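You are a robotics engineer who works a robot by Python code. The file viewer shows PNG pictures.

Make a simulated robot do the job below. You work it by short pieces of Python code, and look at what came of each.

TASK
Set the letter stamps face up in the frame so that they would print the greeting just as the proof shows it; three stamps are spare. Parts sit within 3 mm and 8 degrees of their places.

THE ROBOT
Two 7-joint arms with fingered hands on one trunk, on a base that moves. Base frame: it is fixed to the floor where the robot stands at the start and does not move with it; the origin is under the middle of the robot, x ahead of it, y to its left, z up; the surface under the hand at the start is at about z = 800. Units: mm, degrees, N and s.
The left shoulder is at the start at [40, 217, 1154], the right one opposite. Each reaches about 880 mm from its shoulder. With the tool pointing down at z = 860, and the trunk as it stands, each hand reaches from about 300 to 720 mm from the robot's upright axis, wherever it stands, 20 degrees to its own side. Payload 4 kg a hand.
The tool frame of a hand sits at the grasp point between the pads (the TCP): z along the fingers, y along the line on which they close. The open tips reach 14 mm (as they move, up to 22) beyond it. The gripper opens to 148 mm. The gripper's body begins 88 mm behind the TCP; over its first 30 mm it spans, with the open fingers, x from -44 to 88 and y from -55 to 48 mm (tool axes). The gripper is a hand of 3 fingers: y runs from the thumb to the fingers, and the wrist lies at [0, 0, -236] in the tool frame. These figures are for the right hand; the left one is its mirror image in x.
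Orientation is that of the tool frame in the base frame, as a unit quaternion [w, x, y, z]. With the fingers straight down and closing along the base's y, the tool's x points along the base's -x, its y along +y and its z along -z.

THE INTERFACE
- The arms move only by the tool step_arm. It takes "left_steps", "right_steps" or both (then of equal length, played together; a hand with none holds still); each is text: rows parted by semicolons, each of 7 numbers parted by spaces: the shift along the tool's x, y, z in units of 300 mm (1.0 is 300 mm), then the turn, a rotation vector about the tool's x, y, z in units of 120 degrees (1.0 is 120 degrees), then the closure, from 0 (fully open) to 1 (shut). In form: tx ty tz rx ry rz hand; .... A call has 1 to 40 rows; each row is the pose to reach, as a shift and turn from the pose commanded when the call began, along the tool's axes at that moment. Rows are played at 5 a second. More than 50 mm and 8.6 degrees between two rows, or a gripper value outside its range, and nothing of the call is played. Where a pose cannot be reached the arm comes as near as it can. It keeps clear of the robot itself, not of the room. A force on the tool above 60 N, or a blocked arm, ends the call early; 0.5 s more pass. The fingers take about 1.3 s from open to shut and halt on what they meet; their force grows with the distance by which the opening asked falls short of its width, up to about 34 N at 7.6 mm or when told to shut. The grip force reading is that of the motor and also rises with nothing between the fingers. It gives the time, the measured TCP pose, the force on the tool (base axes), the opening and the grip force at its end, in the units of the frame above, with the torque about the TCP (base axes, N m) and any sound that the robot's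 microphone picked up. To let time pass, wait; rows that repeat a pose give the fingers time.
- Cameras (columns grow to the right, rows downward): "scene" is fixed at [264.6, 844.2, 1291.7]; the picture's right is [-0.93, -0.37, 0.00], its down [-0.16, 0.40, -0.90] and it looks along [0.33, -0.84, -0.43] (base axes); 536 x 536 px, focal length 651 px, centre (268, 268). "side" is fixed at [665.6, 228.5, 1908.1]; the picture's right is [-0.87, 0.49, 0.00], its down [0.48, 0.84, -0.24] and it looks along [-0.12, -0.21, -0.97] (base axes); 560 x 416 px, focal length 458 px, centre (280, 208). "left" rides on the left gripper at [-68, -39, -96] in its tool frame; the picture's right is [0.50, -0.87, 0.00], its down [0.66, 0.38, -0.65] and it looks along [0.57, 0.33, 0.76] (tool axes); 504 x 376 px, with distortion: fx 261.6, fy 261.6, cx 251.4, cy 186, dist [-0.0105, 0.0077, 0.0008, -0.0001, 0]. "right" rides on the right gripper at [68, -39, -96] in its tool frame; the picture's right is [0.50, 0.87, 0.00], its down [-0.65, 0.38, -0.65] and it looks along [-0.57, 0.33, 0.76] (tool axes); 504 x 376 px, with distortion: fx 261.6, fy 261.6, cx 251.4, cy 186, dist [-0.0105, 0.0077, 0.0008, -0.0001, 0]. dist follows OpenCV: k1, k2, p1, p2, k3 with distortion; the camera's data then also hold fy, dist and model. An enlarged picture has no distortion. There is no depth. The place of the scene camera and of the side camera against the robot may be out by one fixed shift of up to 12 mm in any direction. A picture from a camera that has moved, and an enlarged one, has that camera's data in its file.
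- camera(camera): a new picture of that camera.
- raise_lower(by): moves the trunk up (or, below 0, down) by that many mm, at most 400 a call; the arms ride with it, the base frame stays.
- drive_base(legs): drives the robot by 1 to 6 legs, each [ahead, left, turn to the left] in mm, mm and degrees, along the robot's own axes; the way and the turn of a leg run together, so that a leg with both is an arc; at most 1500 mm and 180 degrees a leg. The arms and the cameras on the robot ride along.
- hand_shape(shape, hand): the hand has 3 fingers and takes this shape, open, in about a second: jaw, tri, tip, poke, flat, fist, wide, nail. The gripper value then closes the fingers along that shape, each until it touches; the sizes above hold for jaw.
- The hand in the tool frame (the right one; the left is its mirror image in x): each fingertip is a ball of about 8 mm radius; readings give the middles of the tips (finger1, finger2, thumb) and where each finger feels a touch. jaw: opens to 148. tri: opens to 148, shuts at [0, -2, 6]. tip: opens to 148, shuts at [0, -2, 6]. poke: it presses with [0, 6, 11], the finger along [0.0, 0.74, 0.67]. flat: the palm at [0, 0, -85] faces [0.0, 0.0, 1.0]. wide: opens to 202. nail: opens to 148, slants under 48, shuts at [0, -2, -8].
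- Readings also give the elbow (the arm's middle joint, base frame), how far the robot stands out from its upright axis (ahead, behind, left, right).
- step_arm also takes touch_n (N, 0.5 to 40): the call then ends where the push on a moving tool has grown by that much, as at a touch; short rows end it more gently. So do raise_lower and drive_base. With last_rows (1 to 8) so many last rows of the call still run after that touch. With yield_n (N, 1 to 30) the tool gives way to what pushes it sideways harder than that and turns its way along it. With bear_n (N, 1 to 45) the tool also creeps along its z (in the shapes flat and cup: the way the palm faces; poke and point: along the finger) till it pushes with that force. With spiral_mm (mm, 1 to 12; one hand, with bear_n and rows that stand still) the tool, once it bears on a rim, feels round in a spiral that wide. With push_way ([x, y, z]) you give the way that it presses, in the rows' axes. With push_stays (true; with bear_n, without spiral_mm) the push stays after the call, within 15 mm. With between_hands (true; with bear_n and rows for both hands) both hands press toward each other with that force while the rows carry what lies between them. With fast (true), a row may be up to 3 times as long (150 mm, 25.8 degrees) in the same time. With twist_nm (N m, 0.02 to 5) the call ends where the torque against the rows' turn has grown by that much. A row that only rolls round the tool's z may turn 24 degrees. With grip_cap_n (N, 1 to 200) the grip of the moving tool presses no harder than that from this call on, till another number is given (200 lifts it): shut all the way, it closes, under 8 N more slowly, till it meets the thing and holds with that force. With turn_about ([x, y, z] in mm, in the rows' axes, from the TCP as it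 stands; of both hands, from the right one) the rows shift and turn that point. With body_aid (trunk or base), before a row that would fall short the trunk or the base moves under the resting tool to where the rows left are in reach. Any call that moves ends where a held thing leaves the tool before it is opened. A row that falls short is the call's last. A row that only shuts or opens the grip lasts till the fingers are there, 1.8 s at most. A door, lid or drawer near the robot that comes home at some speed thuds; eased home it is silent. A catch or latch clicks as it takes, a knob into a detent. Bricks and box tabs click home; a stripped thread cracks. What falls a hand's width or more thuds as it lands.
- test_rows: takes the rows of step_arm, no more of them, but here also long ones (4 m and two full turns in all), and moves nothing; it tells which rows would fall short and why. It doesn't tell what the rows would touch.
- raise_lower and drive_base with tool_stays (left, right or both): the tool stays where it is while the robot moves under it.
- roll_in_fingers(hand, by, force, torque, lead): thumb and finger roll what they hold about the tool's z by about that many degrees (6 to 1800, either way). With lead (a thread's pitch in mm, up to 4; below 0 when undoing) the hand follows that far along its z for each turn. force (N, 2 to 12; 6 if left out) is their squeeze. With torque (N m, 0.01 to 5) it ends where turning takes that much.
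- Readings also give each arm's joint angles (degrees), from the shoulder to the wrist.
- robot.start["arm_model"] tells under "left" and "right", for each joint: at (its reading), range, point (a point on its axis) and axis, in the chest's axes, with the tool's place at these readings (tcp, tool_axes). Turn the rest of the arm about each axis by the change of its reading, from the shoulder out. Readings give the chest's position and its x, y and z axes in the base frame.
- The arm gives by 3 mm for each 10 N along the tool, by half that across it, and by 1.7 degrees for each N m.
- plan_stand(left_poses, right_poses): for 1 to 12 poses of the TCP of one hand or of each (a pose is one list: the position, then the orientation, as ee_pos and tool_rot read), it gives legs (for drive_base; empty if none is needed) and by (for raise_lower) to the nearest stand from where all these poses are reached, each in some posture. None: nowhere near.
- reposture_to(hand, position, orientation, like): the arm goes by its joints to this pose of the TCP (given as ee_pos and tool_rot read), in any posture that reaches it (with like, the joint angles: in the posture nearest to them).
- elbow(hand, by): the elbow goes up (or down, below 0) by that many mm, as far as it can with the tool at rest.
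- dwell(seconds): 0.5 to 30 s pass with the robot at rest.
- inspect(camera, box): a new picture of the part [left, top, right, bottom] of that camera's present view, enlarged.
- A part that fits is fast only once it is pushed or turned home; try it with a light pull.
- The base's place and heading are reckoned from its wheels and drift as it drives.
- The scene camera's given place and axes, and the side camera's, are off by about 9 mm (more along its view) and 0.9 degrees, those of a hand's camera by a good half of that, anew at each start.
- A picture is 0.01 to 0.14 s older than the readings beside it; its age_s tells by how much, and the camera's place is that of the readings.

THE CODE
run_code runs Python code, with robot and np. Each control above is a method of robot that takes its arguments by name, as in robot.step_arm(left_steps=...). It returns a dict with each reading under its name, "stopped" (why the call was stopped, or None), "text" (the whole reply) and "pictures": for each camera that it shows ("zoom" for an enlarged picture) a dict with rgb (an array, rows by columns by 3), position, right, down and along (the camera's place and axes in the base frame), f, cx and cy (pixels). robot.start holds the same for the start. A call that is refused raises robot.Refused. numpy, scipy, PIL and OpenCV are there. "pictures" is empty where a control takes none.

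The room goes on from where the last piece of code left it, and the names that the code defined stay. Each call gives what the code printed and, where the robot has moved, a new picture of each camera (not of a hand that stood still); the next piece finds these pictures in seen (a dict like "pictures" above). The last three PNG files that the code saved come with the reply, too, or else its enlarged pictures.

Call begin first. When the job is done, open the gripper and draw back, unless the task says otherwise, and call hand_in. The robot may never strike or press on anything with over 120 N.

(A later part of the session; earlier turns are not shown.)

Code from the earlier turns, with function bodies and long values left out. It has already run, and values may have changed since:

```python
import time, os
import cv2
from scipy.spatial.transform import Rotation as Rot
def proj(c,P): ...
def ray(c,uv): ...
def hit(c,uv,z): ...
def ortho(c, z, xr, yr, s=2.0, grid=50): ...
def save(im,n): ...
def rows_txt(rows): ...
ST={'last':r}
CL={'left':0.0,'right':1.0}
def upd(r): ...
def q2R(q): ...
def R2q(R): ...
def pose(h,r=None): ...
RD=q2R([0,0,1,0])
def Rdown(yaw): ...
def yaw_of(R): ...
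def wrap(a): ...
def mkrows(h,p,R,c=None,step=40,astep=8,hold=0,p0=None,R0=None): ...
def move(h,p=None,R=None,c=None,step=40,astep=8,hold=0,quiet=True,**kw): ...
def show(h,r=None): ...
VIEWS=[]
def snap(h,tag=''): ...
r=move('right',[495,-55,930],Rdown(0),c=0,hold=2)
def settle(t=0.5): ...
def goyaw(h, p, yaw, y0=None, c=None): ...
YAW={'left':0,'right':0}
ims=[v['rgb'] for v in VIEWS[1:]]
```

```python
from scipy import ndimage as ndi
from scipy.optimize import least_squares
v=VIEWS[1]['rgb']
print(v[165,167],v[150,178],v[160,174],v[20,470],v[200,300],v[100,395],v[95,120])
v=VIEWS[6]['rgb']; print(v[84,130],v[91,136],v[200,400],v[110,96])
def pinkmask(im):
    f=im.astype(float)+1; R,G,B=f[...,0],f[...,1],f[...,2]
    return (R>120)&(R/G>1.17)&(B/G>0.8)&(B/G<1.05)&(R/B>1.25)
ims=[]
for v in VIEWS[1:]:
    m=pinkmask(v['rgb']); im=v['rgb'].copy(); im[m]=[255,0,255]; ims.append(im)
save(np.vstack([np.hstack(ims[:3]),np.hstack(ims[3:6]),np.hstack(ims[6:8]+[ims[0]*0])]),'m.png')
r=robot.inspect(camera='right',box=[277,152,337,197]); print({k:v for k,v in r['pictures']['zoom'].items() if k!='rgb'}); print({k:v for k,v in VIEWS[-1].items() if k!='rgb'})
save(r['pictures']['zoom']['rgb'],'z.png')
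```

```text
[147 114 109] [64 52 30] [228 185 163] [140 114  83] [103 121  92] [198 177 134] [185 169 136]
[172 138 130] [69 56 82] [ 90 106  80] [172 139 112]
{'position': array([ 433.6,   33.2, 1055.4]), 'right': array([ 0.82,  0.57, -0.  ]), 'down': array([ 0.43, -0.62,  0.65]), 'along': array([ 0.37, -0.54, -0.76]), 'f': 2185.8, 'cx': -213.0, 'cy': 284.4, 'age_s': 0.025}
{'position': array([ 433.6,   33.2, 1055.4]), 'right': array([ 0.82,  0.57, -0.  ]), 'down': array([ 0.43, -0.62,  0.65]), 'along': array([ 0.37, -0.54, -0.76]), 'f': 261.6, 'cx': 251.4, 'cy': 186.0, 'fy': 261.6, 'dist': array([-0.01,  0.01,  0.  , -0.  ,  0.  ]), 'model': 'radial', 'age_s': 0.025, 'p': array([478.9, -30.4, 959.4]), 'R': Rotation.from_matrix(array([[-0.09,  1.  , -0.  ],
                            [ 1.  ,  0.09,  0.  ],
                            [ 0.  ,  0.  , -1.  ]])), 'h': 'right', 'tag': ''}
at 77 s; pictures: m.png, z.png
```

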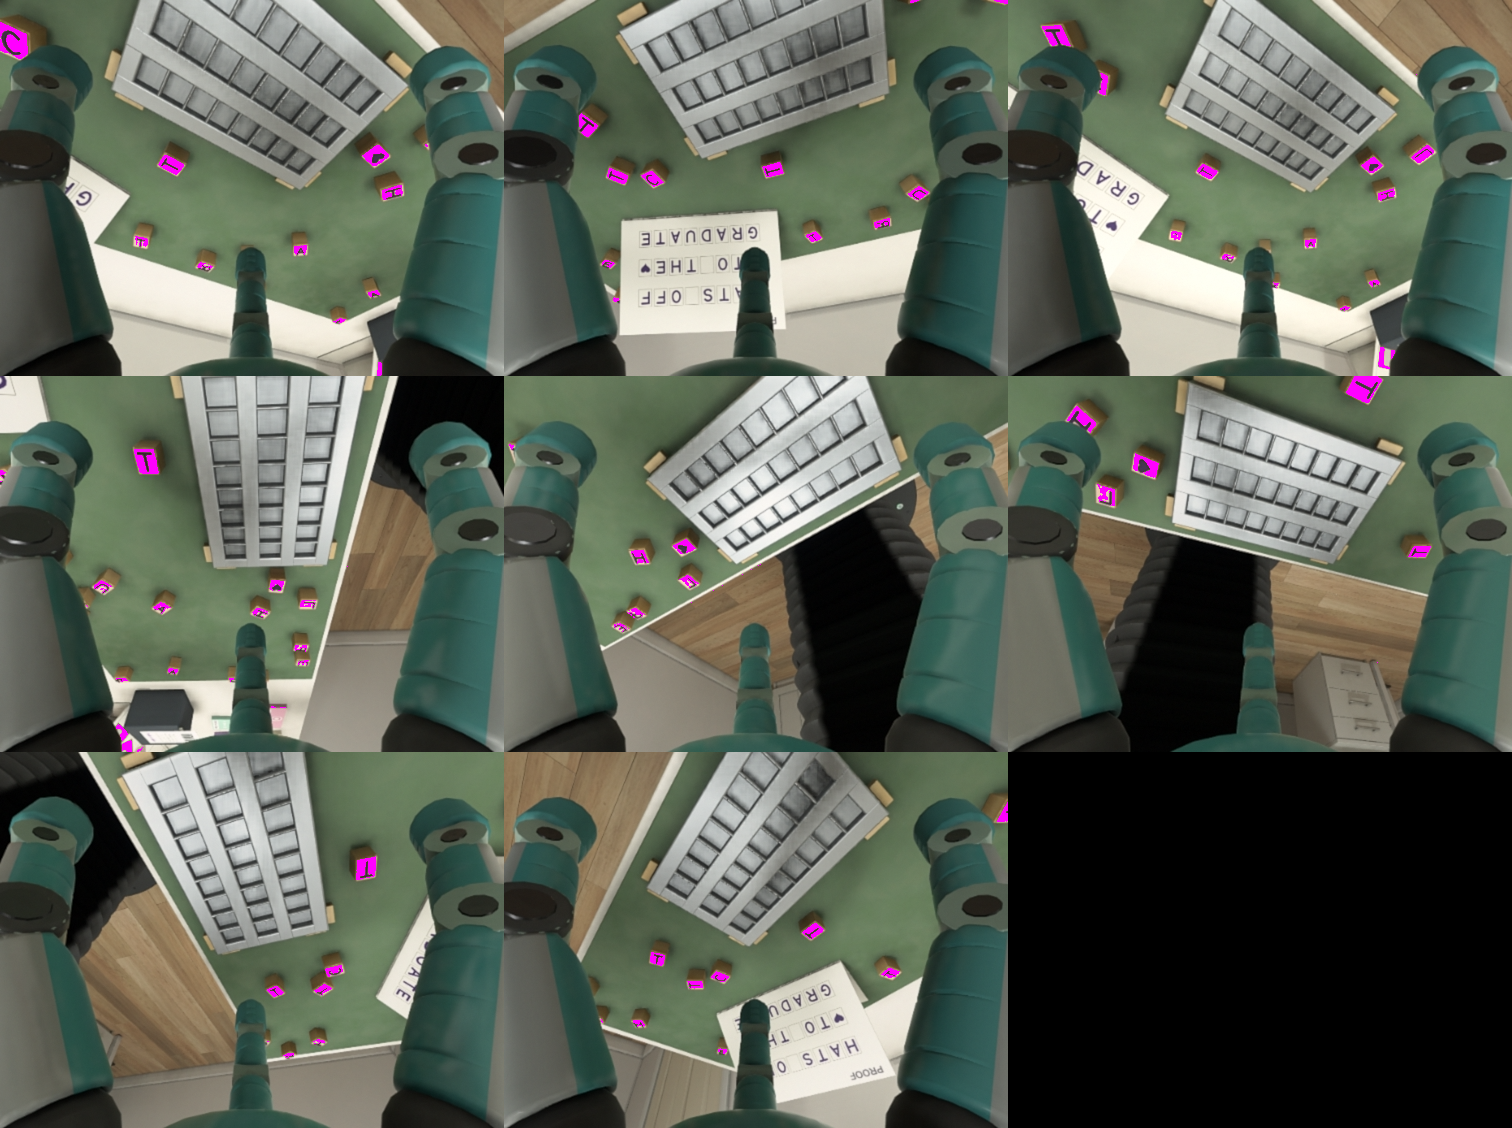

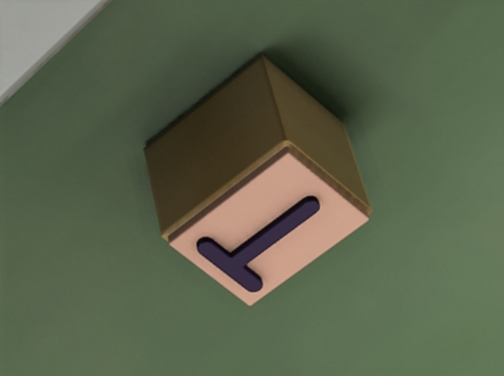

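```python
PR={'F1':(785,295),'A1':(685,268),'O1':(580,310),'O2':(530,325),'E1':(457,260),'P':(462,212),'H1':(520,125),'L':(452,115),'V1':(495,80),'A2':(650,100),'U':(708,55),'F2':(757,82),'A3':(785,120),'R':(747,8),'T1':(737,-80),'T2':(602,-88),'C':(555,-217),'T3':(535,-250),'T4':(472,-232),'H2':(505,-390),'S':(447,-422),'G':(415,-360),'E2':(665,-395),'D':(772,-398),'V2':(768,-470)}
CAL={'right':np.zeros(6),'left':np.zeros(6),'side':np.zeros(6),'scene':np.zeros(6)}
def fix(c,d=None,h=None):
    d=CAL[h or c['h']] if d is None else d
    M=np.stack([c['right'],c['down'],c['along']],1)
    u,_,vt=np.linalg.svd(M); M=u@vt
    M2=M@Rot.from_rotvec(np.radians(d[3:6])).as_matrix()
    o=dict(c); o['position']=np.asarray(c['position'])+M@d[:3]; o['right'],o['down'],o['along']=M2.T
    return o
def blobs(c,z=822):
    m=pinkmask(c['rgb']).astype(np.uint8)
    m2=cv2.morphologyEx(m,cv2.MORPH_CLOSE,np.ones((3,3),np.uint8))
    n,l=cv2.connectedComponents(m2); out=[]
    for i in range(1,n):
        ys,xs=np.nonzero(l==i)
        if len(xs)<40 or xs.min()<2 or ys.min()<2 or xs.max()>m.shape[1]-3 or ys.max()>m.shape[0]-3: continue
        pts=np.stack([xs,ys],1)+.5
        P=hit(c,pts,z)[:,:2].astype(np.float32)
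        (cx,cy),(w,hh),a=cv2.minAreaRect(P)
        out.append((cx,cy,w,hh,a,len(xs)))
    return out
obs=[]
for vi,v in enumerate(VIEWS):
    if vi==0: continue
    for b in blobs(v):
        d={k:np.hypot(b[0]-p[0],b[1]-p[1]) for k,p in PR.items()}; k=min(d,key=d.get)
        ok=d[k]<25 and 12<min(b[2:4])<19 and 16<max(b[2:4])<24
        print(vi,k,np.round(b,1),ok)
        if ok: obs.append((vi,k,proj(v,[b[0],b[1],822])))
ks=sorted({o[1] for o in obs})
def res(x):
    out=[]; cs={vi:fix(VIEWS[vi],x[:6]) for vi in {o[0] for o in obs}}
    for vi,k,uv in obs:
        i=ks.index(k); out+=list(proj(cs[vi],[x[7+2*i],x[8+2*i],x[6]])-uv)
    return np.r_[out,x[:3]/10,x[3:6]/1]
x0=np.r_[np.zeros(6),822,np.ravel([PR[k] for k in ks])]
s=least_squares(res,x0,loss='soft_l1',f_scale=0.5); print(s.x[:7],np.std(s.fun)); print({k:s.x[7+2*i:9+2*i] for i,k in enumerate(ks)})
print(s.fun)
```

```text
1 V1 [490.5  78.1  21.1  17.5  79.8 253. ] True
1 T2 [597.4 -86.3  21.1  16.8  84.1 284. ] True
1 H1 [514.8 128.9  16.7  20.4  52.8 172. ] True
1 T1 [732.4 -79.7  18.5  14.8  14.1  91. ] True
1 A2 [646.2 106.5  20.4  15.7  36.2  87. ] True
1 R [744.6  12.4  18.8  14.6  86.9  64. ] True
1 A1 [681.7 280.6  18.5  15.9  62.9  44. ] True
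2 T4 [ 465.4 -232.    17.6   21.3   12.3  261. ] True
2 T2 [595.6 -85.1  20.7  16.9  83.4 221. ] True
2 T3 [ 528.2 -250.6   21.3   17.1   33.3  210. ] True
2 C [ 548.5 -216.9   20.3   16.3    3.1  193. ] True
2 U [703.5  60.2  20.4  16.4  31.9 166. ] True
2 R [741.6  12.6  19.4  15.8  83.4  94. ] True
2 T1 [730.9 -79.   20.7  15.9  11.8 104. ] True
2 E2 [ 657.2 -397.4   15.4   18.7   21.3   56. ] True
3 T3 [ 527.8 -252.5   15.    16.9   31.7  322. ] True
3 C [ 550.9 -211.3   21.     6.5    5.6  129. ] False
3 L [450.8 115.7  16.2  20.8  84.2 218. ] True
3 V1 [491.5  77.5  20.4  16.7  78.4 155. ] True
3 T2 [598.  -86.2  21.2  16.5  85.3 187. ] True
3 H1 [515.9 128.   15.2  21.   57.9 128. ] True
3 T1 [734.  -78.7  20.1  14.6  17.8  79. ] True
3 A2 [647.1 106.3  19.8  15.3  36.8  76. ] True
3 R [746.2  12.1  16.7  15.3  89.7  50. ] True
3 A1 [682.2 280.7  19.6  15.9  68.6  41. ] True
3 F1 [981.1 623.1 203.1  28.6  52.5 117. ] False
4 T2 [598.9 -85.5  20.4  17.4  84.7 404. ] True
4 U [707.7  58.9  20.2  15.4  38.5 119. ] True
4 V1 [492.7  76.3  18.3  16.1  79.5  96. ] True
4 L [453.  114.9  14.2  19.1  84.8 101. ] True
4 A2 [647.2 105.1  20.1  15.3  34.4  77. ] True
4 H1 [516.7 125.1  20.4  14.7   4.   69. ] True
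4 P [458.8 223.4  17.7  19.1  82.5  50. ] True
4 A1 [682.8 278.3  17.7  16.3  61.   42. ] True
5 V1 [492.1  77.   19.6  16.3  80.3 143. ] True
5 H1 [516.2 127.6  15.6  19.4  56.5 141. ] True
5 L [452.4 114.7  15.1  19.4  85.1 106. ] True
5 P [458.8 223.5  19.6  18.8  79.2  91. ] True
5 E1 [454.3 269.4  15.6  18.3  84.   66. ] True
6 H1 [518.5 128.1  17.2  16.2  55.2 263. ] True
6 V1 [493.   78.3  20.7  16.3  80.3 282. ] True
6 L [453.  116.7  15.3  20.1  84.7 198. ] True
6 T4 [ 468.3 -229.6   16.6   20.7   14.5  196. ] True
7 T2 [597.9 -85.5  20.7  17.1  84.8 349. ] True
7 C [ 549.9 -217.4   20.4   16.7    1.8  125. ] True
7 T3 [ 530.  -250.4   19.8   15.7   32.1   99. ] True
7 T4 [ 467.8 -232.2   16.1   20.7   13.6  114. ] True
7 H2 [ 498.9 -390.9   14.5   17.9   89.5   40. ] True
8 T2 [597.8 -85.2  20.3  16.8  82.7 189. ] True
8 T4 [ 467.4 -231.9   17.2   21.6   13.   158. ] True
8 T1 [732.9 -79.   20.9  15.4  10.2 114. ] True
8 C [ 549.8 -216.4   15.8   19.7   89.1  112. ] True
8 T3 [ 530.5 -250.8   20.1   15.3   35.1  103. ] True
8 H2 [ 498.9 -394.1   16.4   18.2   35.2   56. ] True
[ -1.4    1.36   2.22   0.03   0.3   -0.05 823.81] 0.4965132150871016
{'A1': array([679.95, 278.14]), 'A2': array([645.26, 105.22]), 'C': array([ 549.67, -215.55]), 'E1': array([453.26, 265.5 ]), 'E2': array([ 657.02, -392.32]), 'H1': array([515.86, 126.39]), 'H2': array([ 500.04, -388.89]), 'L': array([452.04, 114.42]), 'P': array([458.16, 220.57]), 'R': array([741.78,  12.21]), 'T1': array([730.4 , -78.23]), 'T2': array([597.12, -85.33]), 'T3': array([ 529.68, -249.54]), 'T4': array([ 467.99, -230.29]), 'U': array([704.2 ,  58.89]), 'V1': array([491.73,  76.74])}
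[-0.39  0.05 -0.07 -0.21 -1.02 -0.08 -0.17  0.13 -0.25  0.   -0.29 -0.19 -0.09 -0.    0.6   0.23  0.42  0.86 -0.5   0.33  0.02  0.14 -0.02  0.93  0.29  0.57
  0.52  0.16  0.    0.    0.12  0.91 -0.35  0.17  0.29 -0.21  0.17 -0.47 -0.1  -0.28 -0.33 -0.75  0.05 -0.32  0.36 -0.69 -0.17 -0.26  0.58 -1.96  0.39  0.03
  0.84  0.44  0.96  0.16  0.01  0.46  0.42  1.08  0.32 -0.24  0.12  0.89 -0.62 -0.19 -0.89 -0.54 -0.72  0.19 -0.29 -0.07  0.    0.   -0.26  0.93  0.2   0.04
  0.2   0.15  1.57  0.37  0.73 -0.71  0.1  -0.55 -0.09  0.17 -0.4  -0.31  0.26  0.12 -0.08 -0.25 -0.6  -0.36 -0.03 -0.63 -0.58  0.02 -1.23 -0.21 -0.12 -0.35
 -0.14  0.14  0.22  0.03  0.3  -0.05]
at 77 s; pictures: none, as the robot has not moved
```

```python
CAL['right']=s.x[:6].copy(); ZT=823.8
for i,k in enumerate(ks): PR[k]=tuple(s.x[7+2*i:9+2*i])
SZ={'right':(504,376),'left':(504,376),'side':(560,416),'scene':(536,536)}
def zoom(c,P,half=22,h=None):
    h=h or c['h']; cf=fix(c); W,H=SZ[h]; P=np.asarray(P,float)
    dist=(P-cf['position'])@cf['along']
    if dist<20: return None
    u,v=proj(cf,P); 
    if not(0<u<W and 0<v<H): return None
    hh=max(half*c['f']/dist, H/12/1.3); hw=hh*W/H
    hh=min(hh,H/2); hw=min(hw,W/2)
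    u=np.clip(u,hw,W-hw); v=np.clip(v,hh,H-hh)
    r=robot.inspect(camera=h,box=[int(round(u-hw)),int(round(v-hh)),int(round(u+hw)),int(round(v+hh))])
    z=dict(r['pictures']['zoom']); z['h']=h
    for k in('p','R'):
        if k in c: z[k]=c[k]
    return z
def quad(zc,P,cam=None,dbg=False):
    """sub-pixel corners of the pink top nearest P, in the enlarged picture zc"""
    cf=cam or fix(zc); im=cv2.GaussianBlur(zc['rgb'].astype(np.float32),(0,0),0.8)+1
    R,G,B=im[...,0],im[...,1],im[...,2]
    m=(R>70)&(R/G>1.13)&(B/G>0.78)&(B/G<1.05)&(R/B>1.2)
    H,W=m.shape; uu,vv=np.meshgrid(np.arange(W)+.5,np.arange(H)+.5)
    XY=hit(cf,np.stack([uu,vv],-1),P[2])[...,:2]
    m&=np.linalg.norm(XY-np.array(P[:2]),axis=-1)<20
    if m.sum()<150: return None
    lev=np.percentile(R[m],60); m&=R>0.72*lev
    m=cv2.morphologyEx(m.astype(np.uint8),cv2.MORPH_OPEN,np.ones((2,2),np.uint8))
    n,l,stt,cen=cv2.connectedComponentsWithStats(m)
    if n<2: return None
    keep=[i for i in range(1,n) if stt[i,4]>0.04*stt[1:,4].max()]
    m=np.isin(l,keep)
    (cx,cy),(w,hh),a=cv2.minAreaRect(XY[m].astype(np.float32))
    box=cv2.boxPoints(((cx,cy),(w,hh),a)).astype(float); C=np.array([cx,cy]); lines=[]; qual=[]
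    for i in range(4):
        A,Bp=box[i],box[(i+1)%4]; t=(Bp-A)/np.linalg.norm(Bp-A); nn=np.array([t[1],-t[0]])
        if nn@(A-C)<0: nn=-nn
        pts=[]; ds=np.arange(-1.6,1.6,0.05)
        for f in np.linspace(0.08,0.92,30):
            Q=A+(Bp-A)*f+ds[:,None]*nn; uv=proj(cf,np.c_[Q,np.full(len(Q),P[2])])
            if uv.min()<1 or uv[:,0].max()>W-1 or uv[:,1].max()>H-1: continue
            pr=ndi.map_coordinates(R,[uv[:,1]-.5,uv[:,0]-.5],order=1); g=-np.gradient(pr)
            g=ndi.gaussian_filter1d(g,1.5); g[pr<0.55*lev]*=0.3
            j=np.argmax(g[2:-2])+2
            if pr[max(0,j-10):j].max()<0.75*lev or g[j]<1.0: continue
            w_=np.clip(g[max(0,j-4):j+5],0,None)**2; d=(ds[max(0,j-4):j+5]*w_).sum()/w_.sum()
            pts.append((f,d))
        if len(pts)<8: return None
        pts=np.array(pts); best=None
        for i1 in range(len(pts)):
            for i2 in range(i1+4,len(pts),2):
                k=(pts[i2,1]-pts[i1,1])/(pts[i2,0]-pts[i1,0]); e=pts[:,1]-(pts[i1,1]+k*(pts[:,0]-pts[i1,0]))
                if abs(k)>1.8: continue
                inl=abs(e)<0.1; sc=inl.sum()-2*(e>0.2).sum()*0.3
                if best is None or sc>best[0]: best=(sc,inl)
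        if best is None: return None
        inl=best[1]; k,b=np.polyfit(pts[inl,0],pts[inl,1],1); qual.append(inl.sum()/30)
        lines.append((A+b*nn,Bp+(b+k)*nn))
    cs=[]
    for i in range(4):
        (a1,a2),(b1,b2)=lines[i-1],lines[i]
        tt=np.linalg.solve(np.stack([a2-a1,b1-b2],1),b1-a1); cs.append(a1+tt[0]*(a2-a1))
    cs=np.array(cs); uv=proj(cf,np.c_[cs,np.full(4,P[2])])
    e=[cs[(i+1)%4]-cs[i] for i in range(4)]; L1=(np.linalg.norm(e[0])+np.linalg.norm(e[2]))/2; L2=(np.linalg.norm(e[1])+np.linalg.norm(e[3]))/2
    d1=e[0]-e[2]; d2=e[1]-e[3]
    if L1<L2: d1,d2,L1,L2=d2,d1,L2,L1
    a1=np.degrees(np.arctan2(d1[1],d1[0])); a2=np.degrees(np.arctan2(d2[1],d2[0]))+90
    ang=a1+((a2-a1+90)%180-90)*0.4
    return dict(uv=uv,xy=cs,c=cs.mean(0),L=L1,W=L2,ang=(ang+90)%180-90,q=min(qual),skew=((a2-a1+90)%180-90))
def drawq(zc,q):
    im=zc['rgb'].copy()
    if q: cv2.polylines(im,[np.round((q['uv']-.5)*16).astype(np.int32)],True,(0,255,255),1,cv2.LINE_AA,4)
    return im
def mosaic(ims,n=3,sc=1.0):
    ims=[cv2.resize(i,None,fx=sc,fy=sc,interpolation=cv2.INTER_AREA) if sc!=1 else i for i in ims]
    H=max(i.shape[0] for i in ims); W=max(i.shape[1] for i in ims); n=min(n,len(ims)); rows=-(-len(ims)//n)
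    o=np.zeros((H*rows,W*n,3),np.uint8)
    for k,i in enumerate(ims): o[k//n*H:k//n*H+i.shape[0],k%n*W:k%n*W+i.shape[1]]=i
    return o
c=snap('right'); ims=[]; t0=time.time()
for k in ['T2','C','T3','T4','T1','H2']:
    P=[*PR[k],ZT]; z=zoom(c,P); q=quad(z,P); ims.append(drawq(z,q)); print(k,q and {a:np.round(q[a],2) for a in['c','L','W','ang','q','skew']})
print(time.time()-t0)
save(mosaic(ims),'m.png')
z=zoom(c,[490,-50,815],35); z2=zoom(c,[520,-130,815],35); save(mosaic([z['rgb'],z2['rgb']],2,1.5),'z.png')
```

```text
T2 {'c': array([597.61, -86.13]), 'L': np.float64(21.12), 'W': np.float64(17.12), 'ang': np.float64(83.42), 'q': np.float64(1.0), 'skew': np.float64(0.03)}
C {'c': array([ 551.09, -215.84]), 'L': np.float64(21.17), 'W': np.float64(17.19), 'ang': np.float64(2.64), 'q': np.float64(1.0), 'skew': np.float64(0.02)}
T3 {'c': array([ 530.7 , -249.59]), 'L': np.float64(21.17), 'W': np.float64(17.27), 'ang': np.float64(32.86), 'q': np.float64(1.0), 'skew': np.float64(0.16)}
T4 {'c': array([ 468.82, -231.03]), 'L': np.float64(21.27), 'W': np.float64(17.23), 'ang': np.float64(-75.97), 'q': np.float64(1.0), 'skew': np.float64(0.36)}
T1 {'c': array([732.5 , -79.71]), 'L': np.float64(21.33), 'W': np.float64(17.14), 'ang': np.float64(11.83), 'q': np.float64(1.0), 'skew': np.float64(0.07)}
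H2 {'c': array([ 500.47, -391.5 ]), 'L': np.float64(21.34), 'W': np.float64(17.16), 'ang': np.float64(-48.5), 'q': np.float64(0.6), 'skew': np.float64(0.11)}
10.121893644332886
at 77 s; pictures: m.png, z.png
```

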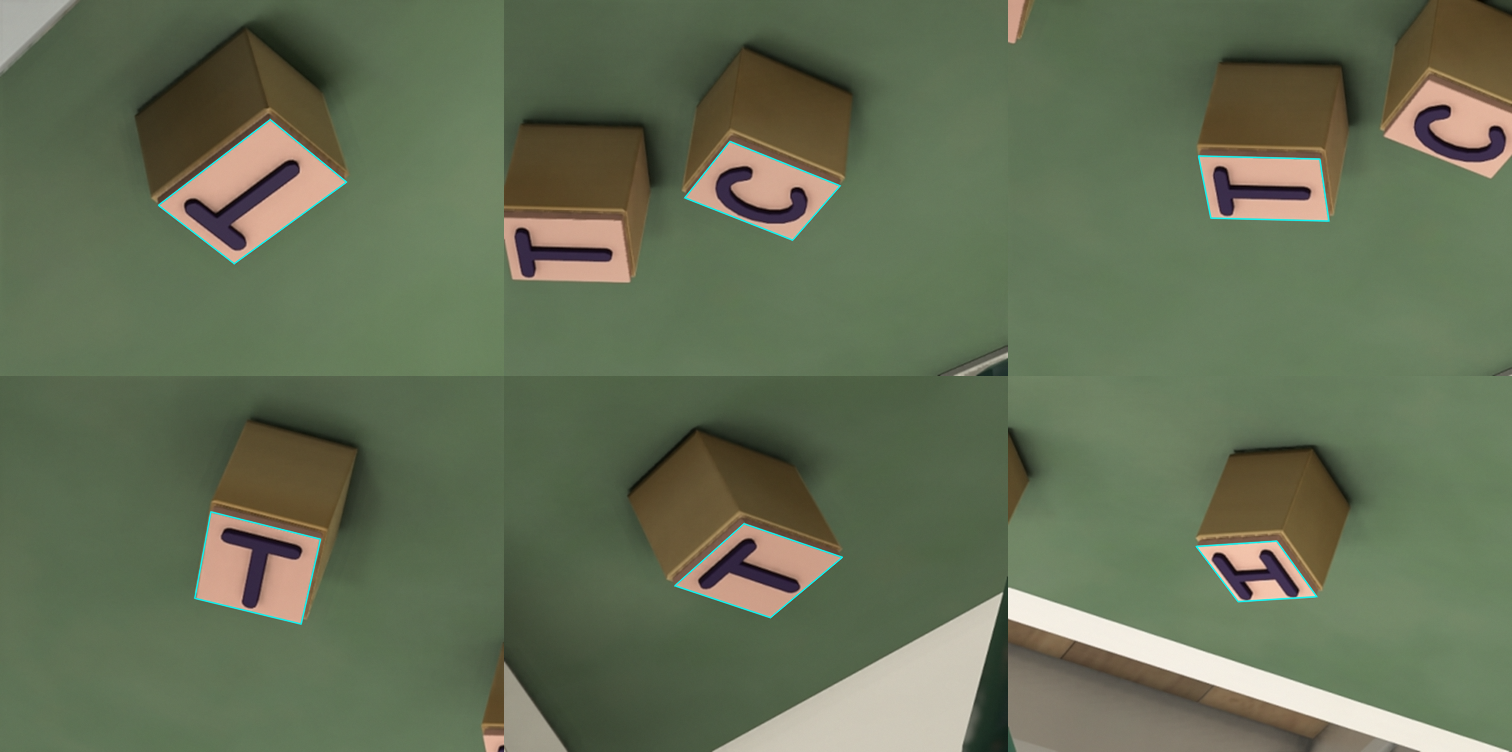

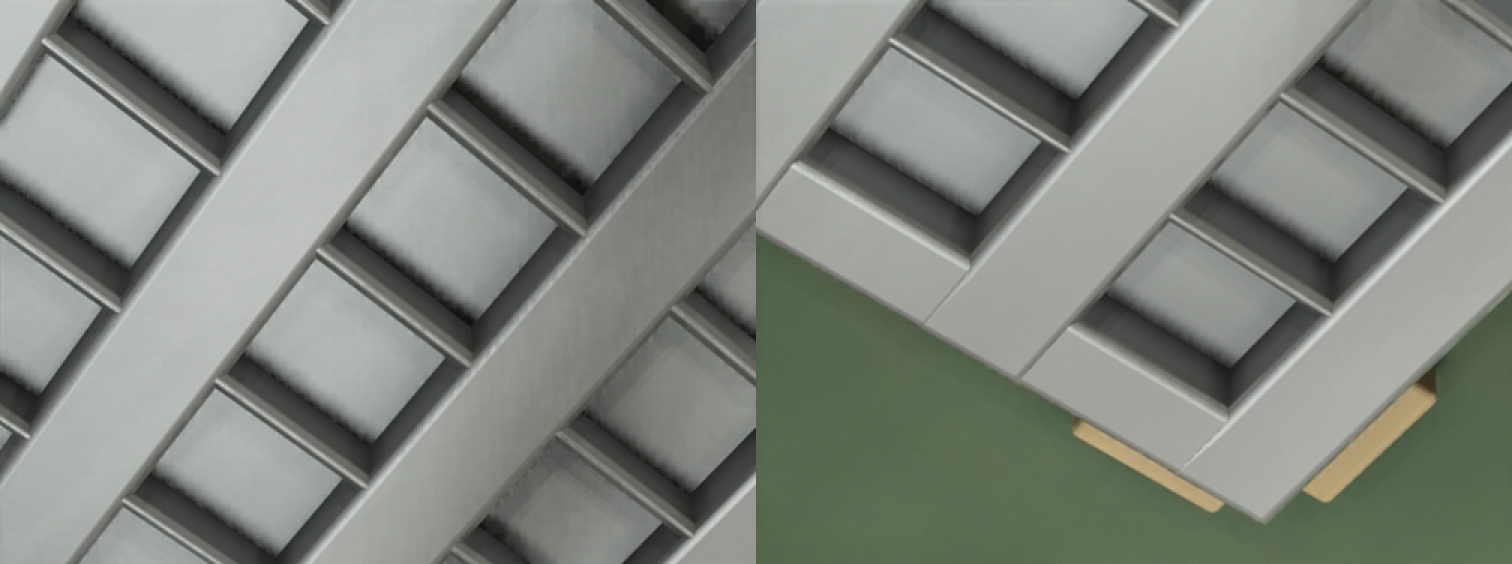

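```python
OBS=[]; FRV=[]
def visible(c,P,marg=8):
    cf=fix(c); W,H=SZ[c['h']]
    if (np.array(P)-cf['position'])@cf['along']<30: return False
    u,v=proj(cf,P); return marg<u<W-marg and marg<v<H-marg
def occl(c,P):
    u,v=proj(fix(c),P); im=c['rgb'][max(0,int(v)-4):int(v)+5,max(0,int(u)-4):int(u)+5]
    return pinkmask(im).mean()<0.08
def survey(h,keys=None,nmax=7,frame=True,dmax=420):
    c=snap(h); vi=len(VIEWS)-1; cand=[]
    for k in (keys or PR):
        P=np.array([*PR[k],ZT]); d=np.linalg.norm(P-c['position'])
        if d<dmax and visible(c,P) and not occl(c,P): cand.append((d,k))
    out=[]
    for d,k in sorted(cand)[:nmax]:
        P=[*PR[k],ZT]; z=zoom(c,P); q=quad(z,P)
        if q and q['q']>0.5 and abs(q['L']-21.2)<0.7 and abs(q['W']-17.2)<0.7 and abs(q['skew'])<2:
            OBS.append((vi,k,z,q)); out.append((k,q['c'].round(1).tolist(),round(q['ang'],1)))
    print(vi,out)
    if frame:
        for P in ([493,-10,815],[489,-95,815]):
            if visible(c,P): FRV.append((vi,zoom(c,P,60)))
    return c
survey('right')
for p,y in [([560,-150,930],250),([540,-120,900],200),([540,60,910],170),([530,60,930],115),([500,30,900],60),([470,-130,920],10),([460,-170,900],-45),([560,-70,880],0)]:
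    goyaw('right',p,y); show('right'); survey('right')
```

```text
10 [('T2', [597.6, -86.1], np.float64(83.4)), ('T4', [468.8, -231.0], np.float64(-76.0)), ('C', [551.1, -215.8], np.float64(2.6)), ('T3', [530.7, -249.6], np.float64(32.9)), ('T1', [732.5, -79.7], np.float64(11.8))]
right p [ 561.2 -150.9  930.2] yaw -109.8 z [-0.01  0.01 -1.  ] F [0.2, 0.3, -0.4] w 147.4 gf 0.0 J [102.8, 26.7, -109.7, 84.1, -104.4, 92.6, -134.0]
11 [('C', [550.1, -215.2], np.float64(2.2)), ('T4', [467.8, -230.6], np.float64(-75.8)), ('T3', [529.7, -249.1], np.float64(32.9)), ('G', [407.7, -358.7], np.float64(-47.0)), ('H2', [499.4, -391.8], np.float64(-48.6)), ('S', [439.0, -421.4], np.float64(28.8))]
right p [ 539.7 -118.6  900.1] yaw -160.1 z [ 0.01 -0.   -1.  ] F [-0.4, 0.2, 0.1] w 147.4 gf 0.0 J [97.6, 25.4, -105.7, 89.3, -111.0, 92.6, -75.1]
12 [('C', [550.3, -214.7], np.float64(2.6)), ('T3', [529.8, -248.7], np.float64(33.0)), ('T4', [467.9, -230.2], np.float64(-75.7))]
right p [539.2  60.1 908.6] yaw 170.1 z [ 0.  0. -1.] F [-0.6, -0.2, 1.0] w 147.4 gf 0.1 J [95.1, 0.2, -100.9, 69.6, -111.3, 97.6, -41.5]
13 [('H1', [514.2, 127.0], np.float64(-36.1)), ('V1', [490.7, 76.6], np.float64(79.9))]
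right p [531.6  60.4 929.1] yaw 114.9 z [-0. -0. -1.] F [0.0, 0.2, -0.2] w 147.4 gf 0.1 J [96.3, 0.9, -96.3, 71.5, -114.8, 104.1, 12.3]
14 [('V1', [490.5, 75.8], np.float64(79.9)), ('H1', [514.2, 126.5], np.float64(-36.0)), ('L', [450.2, 113.8], np.float64(-5.9)), ('P', [455.7, 219.1], np.float64(-10.3)), ('E1', [450.9, 267.0], np.float64(-8.6))]
right p [500.3  29.1 900.8] yaw 60.0 z [ 0. -0. -1.] F [0.6, -0.2, -0.4] w 147.4 gf 0.1 J [90.1, 7.9, -91.5, 85.6, -124.4, 107.4, 73.3]
15 [('V1', [491.9, 77.2], np.float64(79.9)), ('L', [451.7, 115.3], np.float64(-6.0)), ('H1', [515.6, 127.8], np.float64(-36.0)), ('A2', [645.5, 105.9], np.float64(36.1)), ('E1', [452.3, 268.6], np.float64(-8.8))]
right p [ 468.  -131.1  921. ] yaw 10.1 z [ 0. -0. -1.] F [0.4, -0.1, 0.7] w 147.4 gf 0.0 J [85.8, 32.9, -82.8, 108.4, -131.9, 117.8, 115.3]
16 [('C', [552.6, -213.8], np.float64(2.7)), ('T2', [599.0, -83.8], np.float64(83.5)), ('V1', [492.4, 78.3], np.float64(80.0)), ('T1', [733.9, -76.9], np.float64(11.8)), ('A2', [646.4, 107.7], np.float64(36.3))]
right p [ 463.2 -169.4  899. ] yaw -45.2 z [-0. -0. -1.] F [0.3, 0.2, -0.2] w 147.4 gf 0.0 J [76.9, 38.0, -74.1, 110.9, -141.4, 125.8, 161.6]
17 [('T4', [468.9, -228.2], np.float64(-75.8)), ('T3', [531.0, -246.7], np.float64(32.9)), ('C', [551.6, -212.7], np.float64(2.7)), ('T2', [598.5, -82.3], np.float64(83.4)), ('T1', [734.4, -75.4], np.float64(11.9))]
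right p [558.4 -68.7 881.1] yaw 0.1 z [ 0.  0. -1.] F [0.0, 0.2, 0.0] w 147.4 gf 0.1 J [83.2, 18.0, -84.3, 80.1, -134.2, 112.7, 114.6]
18 [('T2', [597.8, -86.2], np.float64(83.4)), ('T1', [732.5, -79.9], np.float64(11.6)), ('A2', [646.1, 105.7], np.float64(35.9)), ('U', [705.8, 59.5], np.float64(31.7)), ('F2', [754.7, 87.5], np.float64(3.9))]
at 96 s; pictures: scene, right, side, 178_zoom.png, 179_zoom.png, 180_zoom.png
```

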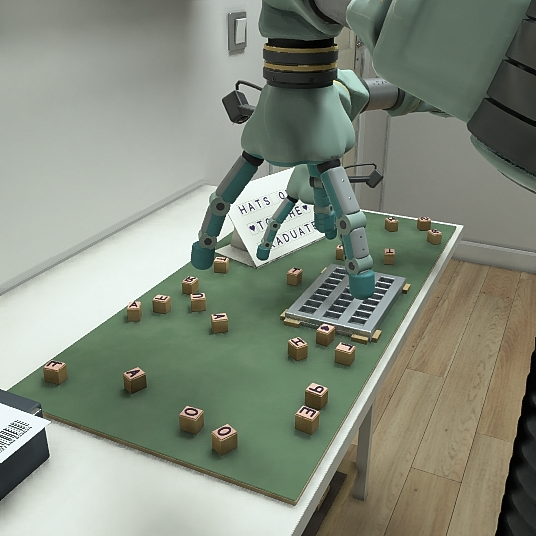

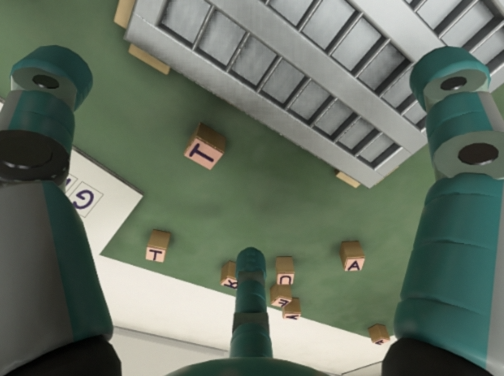

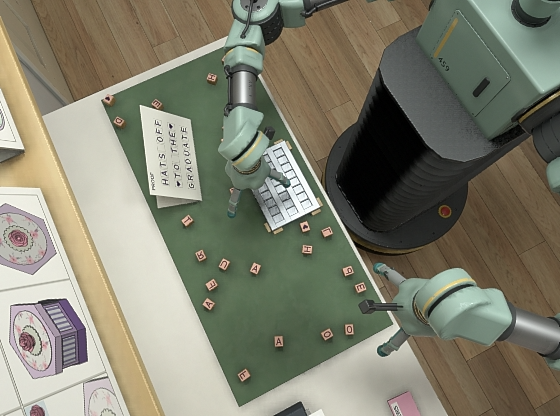

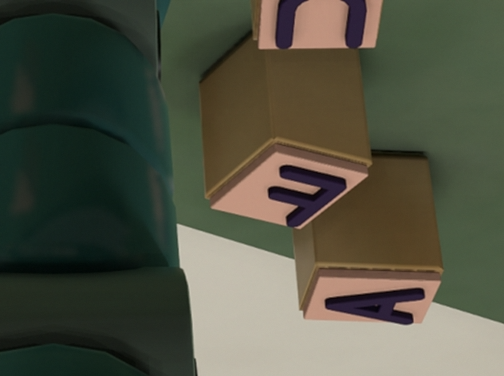

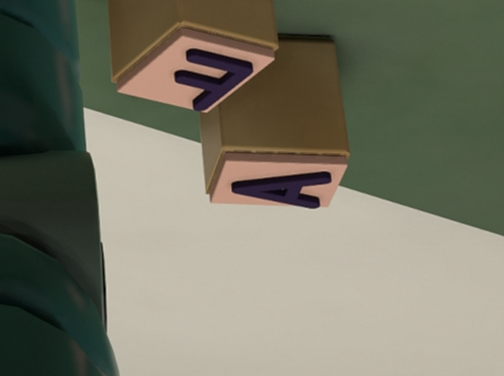

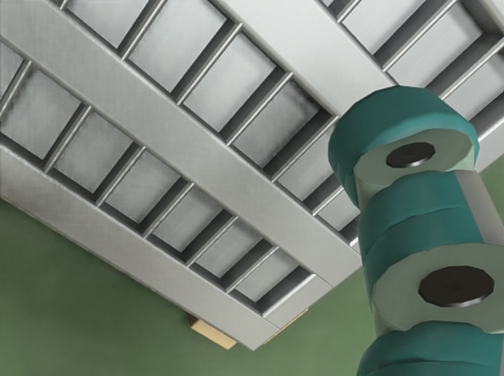

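```python
def corners(x,y,a,z,L=21.2,W=17.2):
    t=np.array([np.cos(np.radians(a)),np.sin(np.radians(a))]); n=np.array([-t[1],t[0]])
    return np.array([[*(np.array([x,y])+i*L/2*t+j*W/2*n),z] for i,j in((1,1),(-1,1),(-1,-1),(1,-1))])
def pert(cf,e,p):
    Rr=Rot.from_rotvec(np.radians(e[3:])); o=dict(cf)
    o['position']=p+e[:3]+Rr.apply(cf['position']-p)
    for k in('right','down','along'): o[k]=Rr.apply(cf[k])
    return o
def BA(OB,hs,sp=0.7,sr=0.15):
    ks=sorted({o[1] for o in OB}); vs=sorted({o[0] for o in OB}); nh=len(hs)
    init={}
    for vi,k,z,q in OB: init.setdefault(k,[*q['c'],q['ang']])
    order=[]
    for vi,k,z,q in OB:
        C=corners(*q['c'],init[k][2],0)[:,:2]; order.append([np.argmin(np.linalg.norm(q['xy']-cc,axis=1)) for cc in C])
    def un(x): return x[:6*nh].reshape(-1,6),x[6*nh:6*nh+3],x[6*nh+3:6*nh+3+3*len(ks)].reshape(-1,3),x[6*nh+3+3*len(ks):].reshape(-1,6)
    def res(x):
        cal,g,Sx,E=un(x); out=[]
        for (vi,k,z,q),od in zip(OB,order):
            cf=pert(fix(z,cal[hs.index(z['h'])]),E[vs.index(vi)],z['p'])
            out.append(((proj(cf,corners(*Sx[ks.index(k)],*g))-q['uv'][od])/0.5).ravel())
        return np.concatenate(out+[(E[:,:3]/sp).ravel(),(E[:,3:]/sr).ravel(),(cal[:,:3]/6).ravel(),(cal[:,3:]/0.6).ravel()])
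    x0=np.r_[np.ravel([CAL[h] for h in hs]),ZT,21.2,17.2,np.ravel([init[k] for k in ks]),np.zeros(6*len(vs))]
    s=least_squares(res,x0,loss='soft_l1',f_scale=2,x_scale='jac',max_nfev=25)
    cal,g,Sx,E=un(s.x); print('cal',cal,'z,L,W',g,'px rms',np.std(s.fun[:8*len(OB)])*.5)
    for vi,e in zip(vs,E): print(vi,VIEWS[vi]['h'],VIEWS[vi]['p'],'%.0f'%yaw_of(VIEWS[vi]['R']),e)
    return cal,g,dict(zip(ks,Sx)),dict(zip(vs,E))
cal,g,Sx,E=BA(OBS,['right'])
print(Sx)
```

```text
cal [[-0.46  2.43  1.58  0.08  0.12  0.02]] z,L,W [826.78  20.98  16.98] px rms 0.34494968460322273
10 right [478.9 -30.4 959.4] -85 [ 0.37  0.35 -0.22 -0.03  0.04  0.  ]
11 right [ 561.2 -150.9  930.2] -110 [-0.36  0.21 -0.29  0.07 -0.04  0.05]
12 right [ 539.7 -118.6  900.1] -160 [-0.39  0.04  0.29  0.03 -0.   -0.02]
13 right [539.2  60.1 908.6] -190 [ 0.24 -0.49  0.58 -0.07  0.1  -0.  ]
14 right [531.6  60.4 929.1] -245 [ 0.35  0.63 -0.63  0.05  0.12 -0.05]
15 right [500.3  29.1 900.8] 60 [-0.08 -0.45  0.1   0.03  0.06  0.01]
16 right [ 468.  -131.1  921. ] 10 [-0.53 -0.14  0.12  0.02  0.1  -0.06]
17 right [ 463.2 -169.4  899. ] -45 [ 0.56 -1.41 -0.21 -0.08  0.06 -0.04]
18 right [558.4 -68.7 881.1] 0 [-0.15  1.08  0.25 -0.12  0.05  0.13]
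{'A2': array([643.68, 103.8 ,  35.89]), 'C': array([ 550.15, -213.44,    2.46]), 'E1': array([452.98, 265.17,  -8.92]), 'F2': array([750.47,  85.76,   3.88]), 'G': array([ 409.07, -354.87,  -47.18]), 'H1': array([515.13, 125.78, -36.21]), 'H2': array([ 499.66, -387.48,  -48.67]), 'L': array([451.89, 113.52,  -6.12]), 'P': array([457.65, 217.65, -10.51]), 'S': array([ 439.92, -416.62,   28.76]), 'T1': array([729.53, -78.88,  11.69]), 'T2': array([596.42, -84.97,  83.34]), 'T3': array([ 529.78, -246.93,   32.81]), 'T4': array([ 468.6 , -228.5 ,  -75.91]), 'U': array([702.49,  58.42,  31.68]), 'V1': array([491.55,  75.73,  79.72])}
at 96 s; pictures: none, as the robot has not moved
```

```python
CAL['right']=cal[0].copy(); ZT=g[0]
ANG={}
for k,v in Sx.items(): PR[k]=tuple(v[:2]); ANG[k]=v[2]
FC=[(vi,pert(fix(z),E[vi],z['p'])) for vi,z in FRV if vi in E]
print([vi for vi,_ in FC])
XR=(410,575); YR=(-165,60)
def edge(im):
    gI=cv2.GaussianBlur(cv2.cvtColor(im,cv2.COLOR_RGB2GRAY).astype(np.float32),(0,0),1.0)
    return np.hypot(cv2.Sobel(gI,cv2.CV_32F,1,0),cv2.Sobel(gI,cv2.CV_32F,0,1))
for zz in np.arange(810,824,1.0):
    acc=0;n=0
    for vi,c in FC:
        im=ortho(c,zz,XR,YR,3,0); f=im.astype(int); m=(f.sum(-1)>0)&(abs(f[...,0]-f[...,1])<14); m=cv2.erode(m.astype(np.uint8),np.ones((7,7)))
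        acc=acc+np.minimum(edge(im),80)*m; n=n+m
    a=acc/np.maximum(n,1); print(zz, round(a[n>=3].var(),1),end='; ')
save(mosaic([ortho(c,818,XR,YR,2.2,20) for vi,c in FC],4,0.8),'m.png')
```

```text
[10, 10, 12, 12, 13, 13, 14, 15, 16, 16, 17, 17, 18]
810.0 225.5; 811.0 254.0; 812.0 287.5; 813.0 311.5; 814.0 323.0; 815.0 328.6; 816.0 337.6; 817.0 360.2; 818.0 414.5; 819.0 506.0; 820.0 585.8; 821.0 567.9; 822.0 481.9; 823.0 394.5;
at 96 s; pictures: m.png
```

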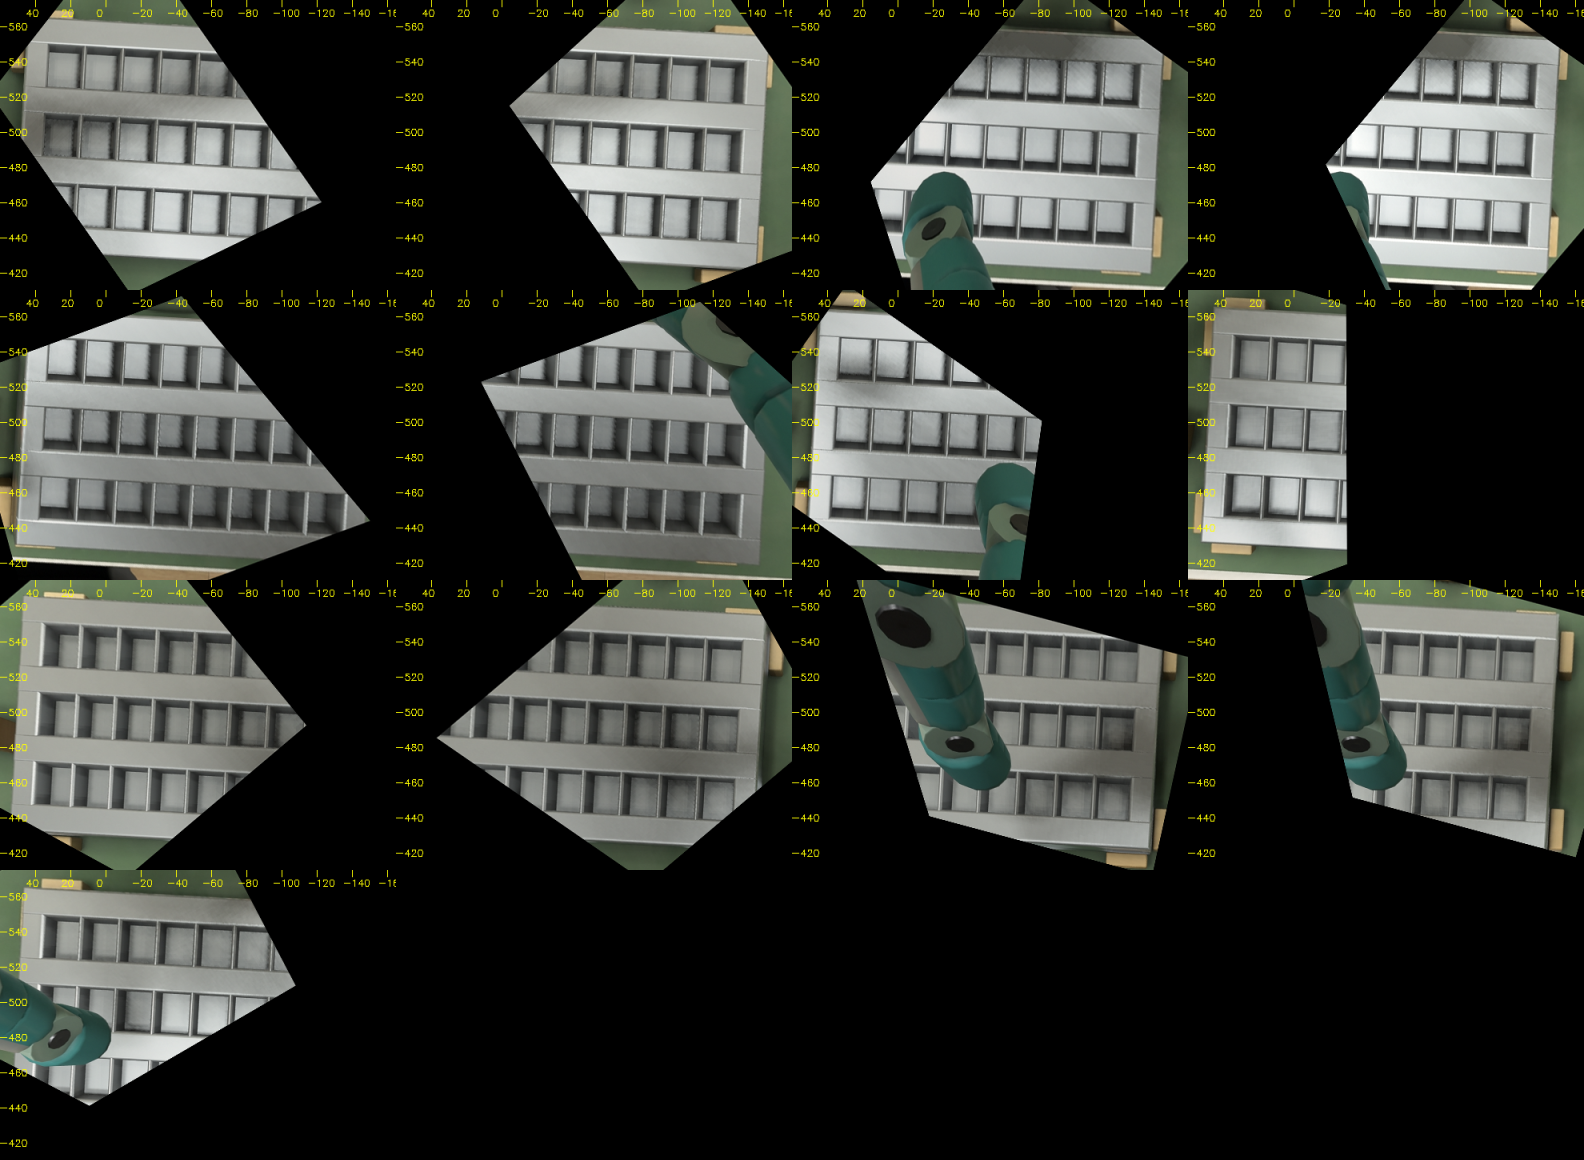

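```python
FR=np.array([493.0,-49.0,-2.5])  # centre x,y, angle
def f2w(a,b,z,F=None):
    F=FR if F is None else F; t=np.radians(F[2]); a=np.asarray(a,float); b=np.asarray(b,float)
    return np.stack([F[0]+a*np.cos(t)-b*np.sin(t),F[1]+a*np.sin(t)+b*np.cos(t),np.zeros_like(a+b)+z],-1)
def fortho(c,z,ar=(-75,75),br=(-108,108),s=6,F=None):
    A=ar[1]-(np.arange(int((ar[1]-ar[0])*s))+.5)/s; B=br[1]-(np.arange(int((br[1]-br[0])*s))+.5)/s
    Bm,Am=np.meshgrid(B,A); uv=proj(c,f2w(Am,Bm,z,F)).astype(np.float32)-.5
    return cv2.remap(np.ascontiguousarray(c['rgb']),uv[...,0],uv[...,1],cv2.INTER_CUBIC)
def avg(z,F=None):
    acc=0;n=0;ae=0
    for vi,c in FC:
        im=fortho(c,z,F=F); f=im.astype(int); m=(f.sum(-1)>0)&(f[...,2]-f[...,0]<14); m=cv2.erode(m.astype(np.uint8),np.ones((13,13)))
        acc=acc+im*m[...,None].astype(float); n=n+m; ae=ae+np.minimum(edge(im),60)*m
    return (acc/np.maximum(n,1)[...,None]).astype(np.uint8), ae/np.maximum(n,1)
for a in [-3.1,-2.9,-2.7,-2.5,-2.3]:
    im,e=avg(820.4,[493,-49,a]); print(a,e[:,150:-150].mean(1).var().round(2),e[120:-120].mean(0).var().round(2))
im,e=avg(820.4); save(im,'m.png')
```

```text
-3.1 174.85 80.4
-2.9 166.41 76.51
-2.7 154.4 72.99
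-2.5 140.45 69.45
-2.3 126.09 65.55
at 96 s; pictures: m.png
```

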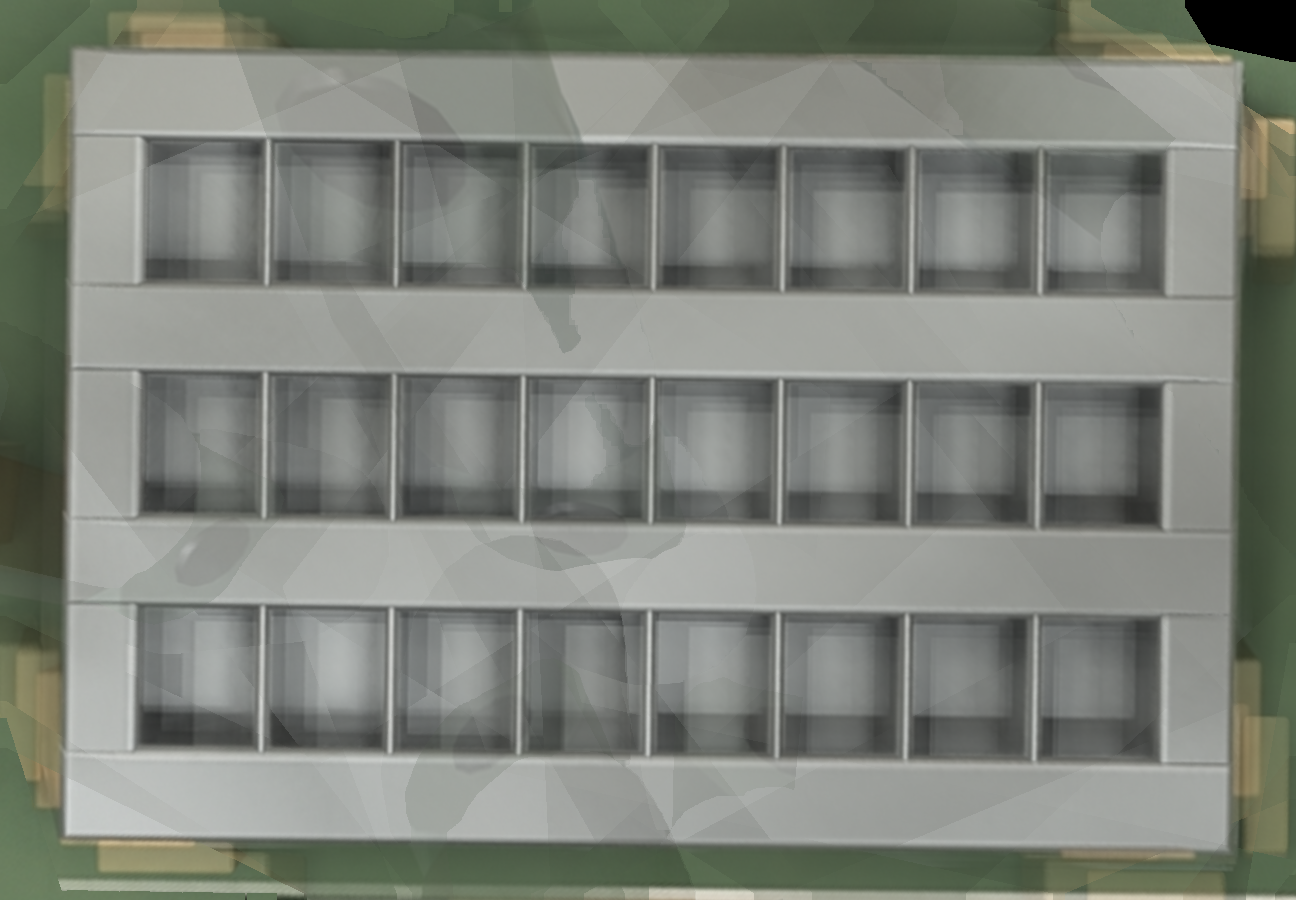

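```python
FR=np.array([493.07,-49.6,-3.15])
im,e=avg(820.4); save(im,'m.png')
gI=im.astype(float).mean(-1)
for row in(-39,0,39):
    pr=gI[int((75-row-9)*6):int((75-row+9)*6)].mean(0); out=[]
    for j in range(-3,4):
        u=int((108-j*21.5)*6); w=pr[u-6:u+7]-pr[u-6:u+7].min(); w=w**3; out.append(108-((np.arange(u-6,u+7)+.5)*w).sum()/w.sum()/6-j*21.5)
    print(row,np.round(out,2))
import matplotlib; matplotlib.use('Agg'); import matplotlib.pyplot as plt
fig,ax=plt.subplots(2,figsize=(14,7))
for b in(-75.25,-10.75,75.25): ax[0].plot(75-(np.arange(900)+.5)/6,gI[:,int((108-b-7)*6):int((108-b+7)*6)].mean(1))
for a in(-51,-27,-12,12,27,51): ax[0].axvline(a,c='k',lw=.5)
ax[1].plot(108-(np.arange(1296)+.5)/6,gI[400:500].mean(0))
for a in np.arange(-4,5)*21.5: ax[1].axvline(a-.75,c='k',lw=.5); ax[1].axvline(a+.75,c='k',lw=.5)
plt.tight_layout(); plt.savefig('p.png'); plt.close()
c=VIEWS[18]; z=zoom(c,[*PR['T2'],818],20); cf=pert(fix(z),E[18],z['p']); im1=z['rgb'].copy()
for zz,col in((802.8,(255,0,0)),(804.8,(0,255,255)),(824.8,(255,255,0))):
    cv2.polylines(im1,[np.round((proj(cf,corners(*Sx['T2'],zz,22,18))-.5)*16).astype(np.int32)],True,col,1,cv2.LINE_AA,4)
z=zoom(c,f2w(39,10.75,815),20); cf=pert(fix(z),E[18],z['p']); im2=z['rgb'].copy()
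for zz,col in((808.8,(255,0,0)),(810.8,(0,255,255)),(820.8,(255,255,0))):
    cv2.polylines(im2,[np.round((proj(cf,corners(*f2w(39,10.75,0)[:2],FR[2],zz,24,20))-.5)*16).astype(np.int32)],True,col,1,cv2.LINE_AA,4)
save(mosaic([im1,im2],2,1.5),'z.png')
```

```text
-39 [0.14 0.08 0.07 0.03 0.07 0.03 0.03]
0 [ 0.09  0.06  0.05  0.02  0.01  0.   -0.03]
39 [ 0.05  0.03 -0.01 -0.03 -0.07 -0.07 -0.08]
Traceback (most recent call last):
  File "code15", line 10, in <module>
    import matplotlib; matplotlib.use('Agg'); import matplotlib.pyplot as plt
    ^^^^^^^^^^^^^^^^^
ModuleNotFoundError: No module named 'matplotlib'
at 96 s; pictures: m.png
```

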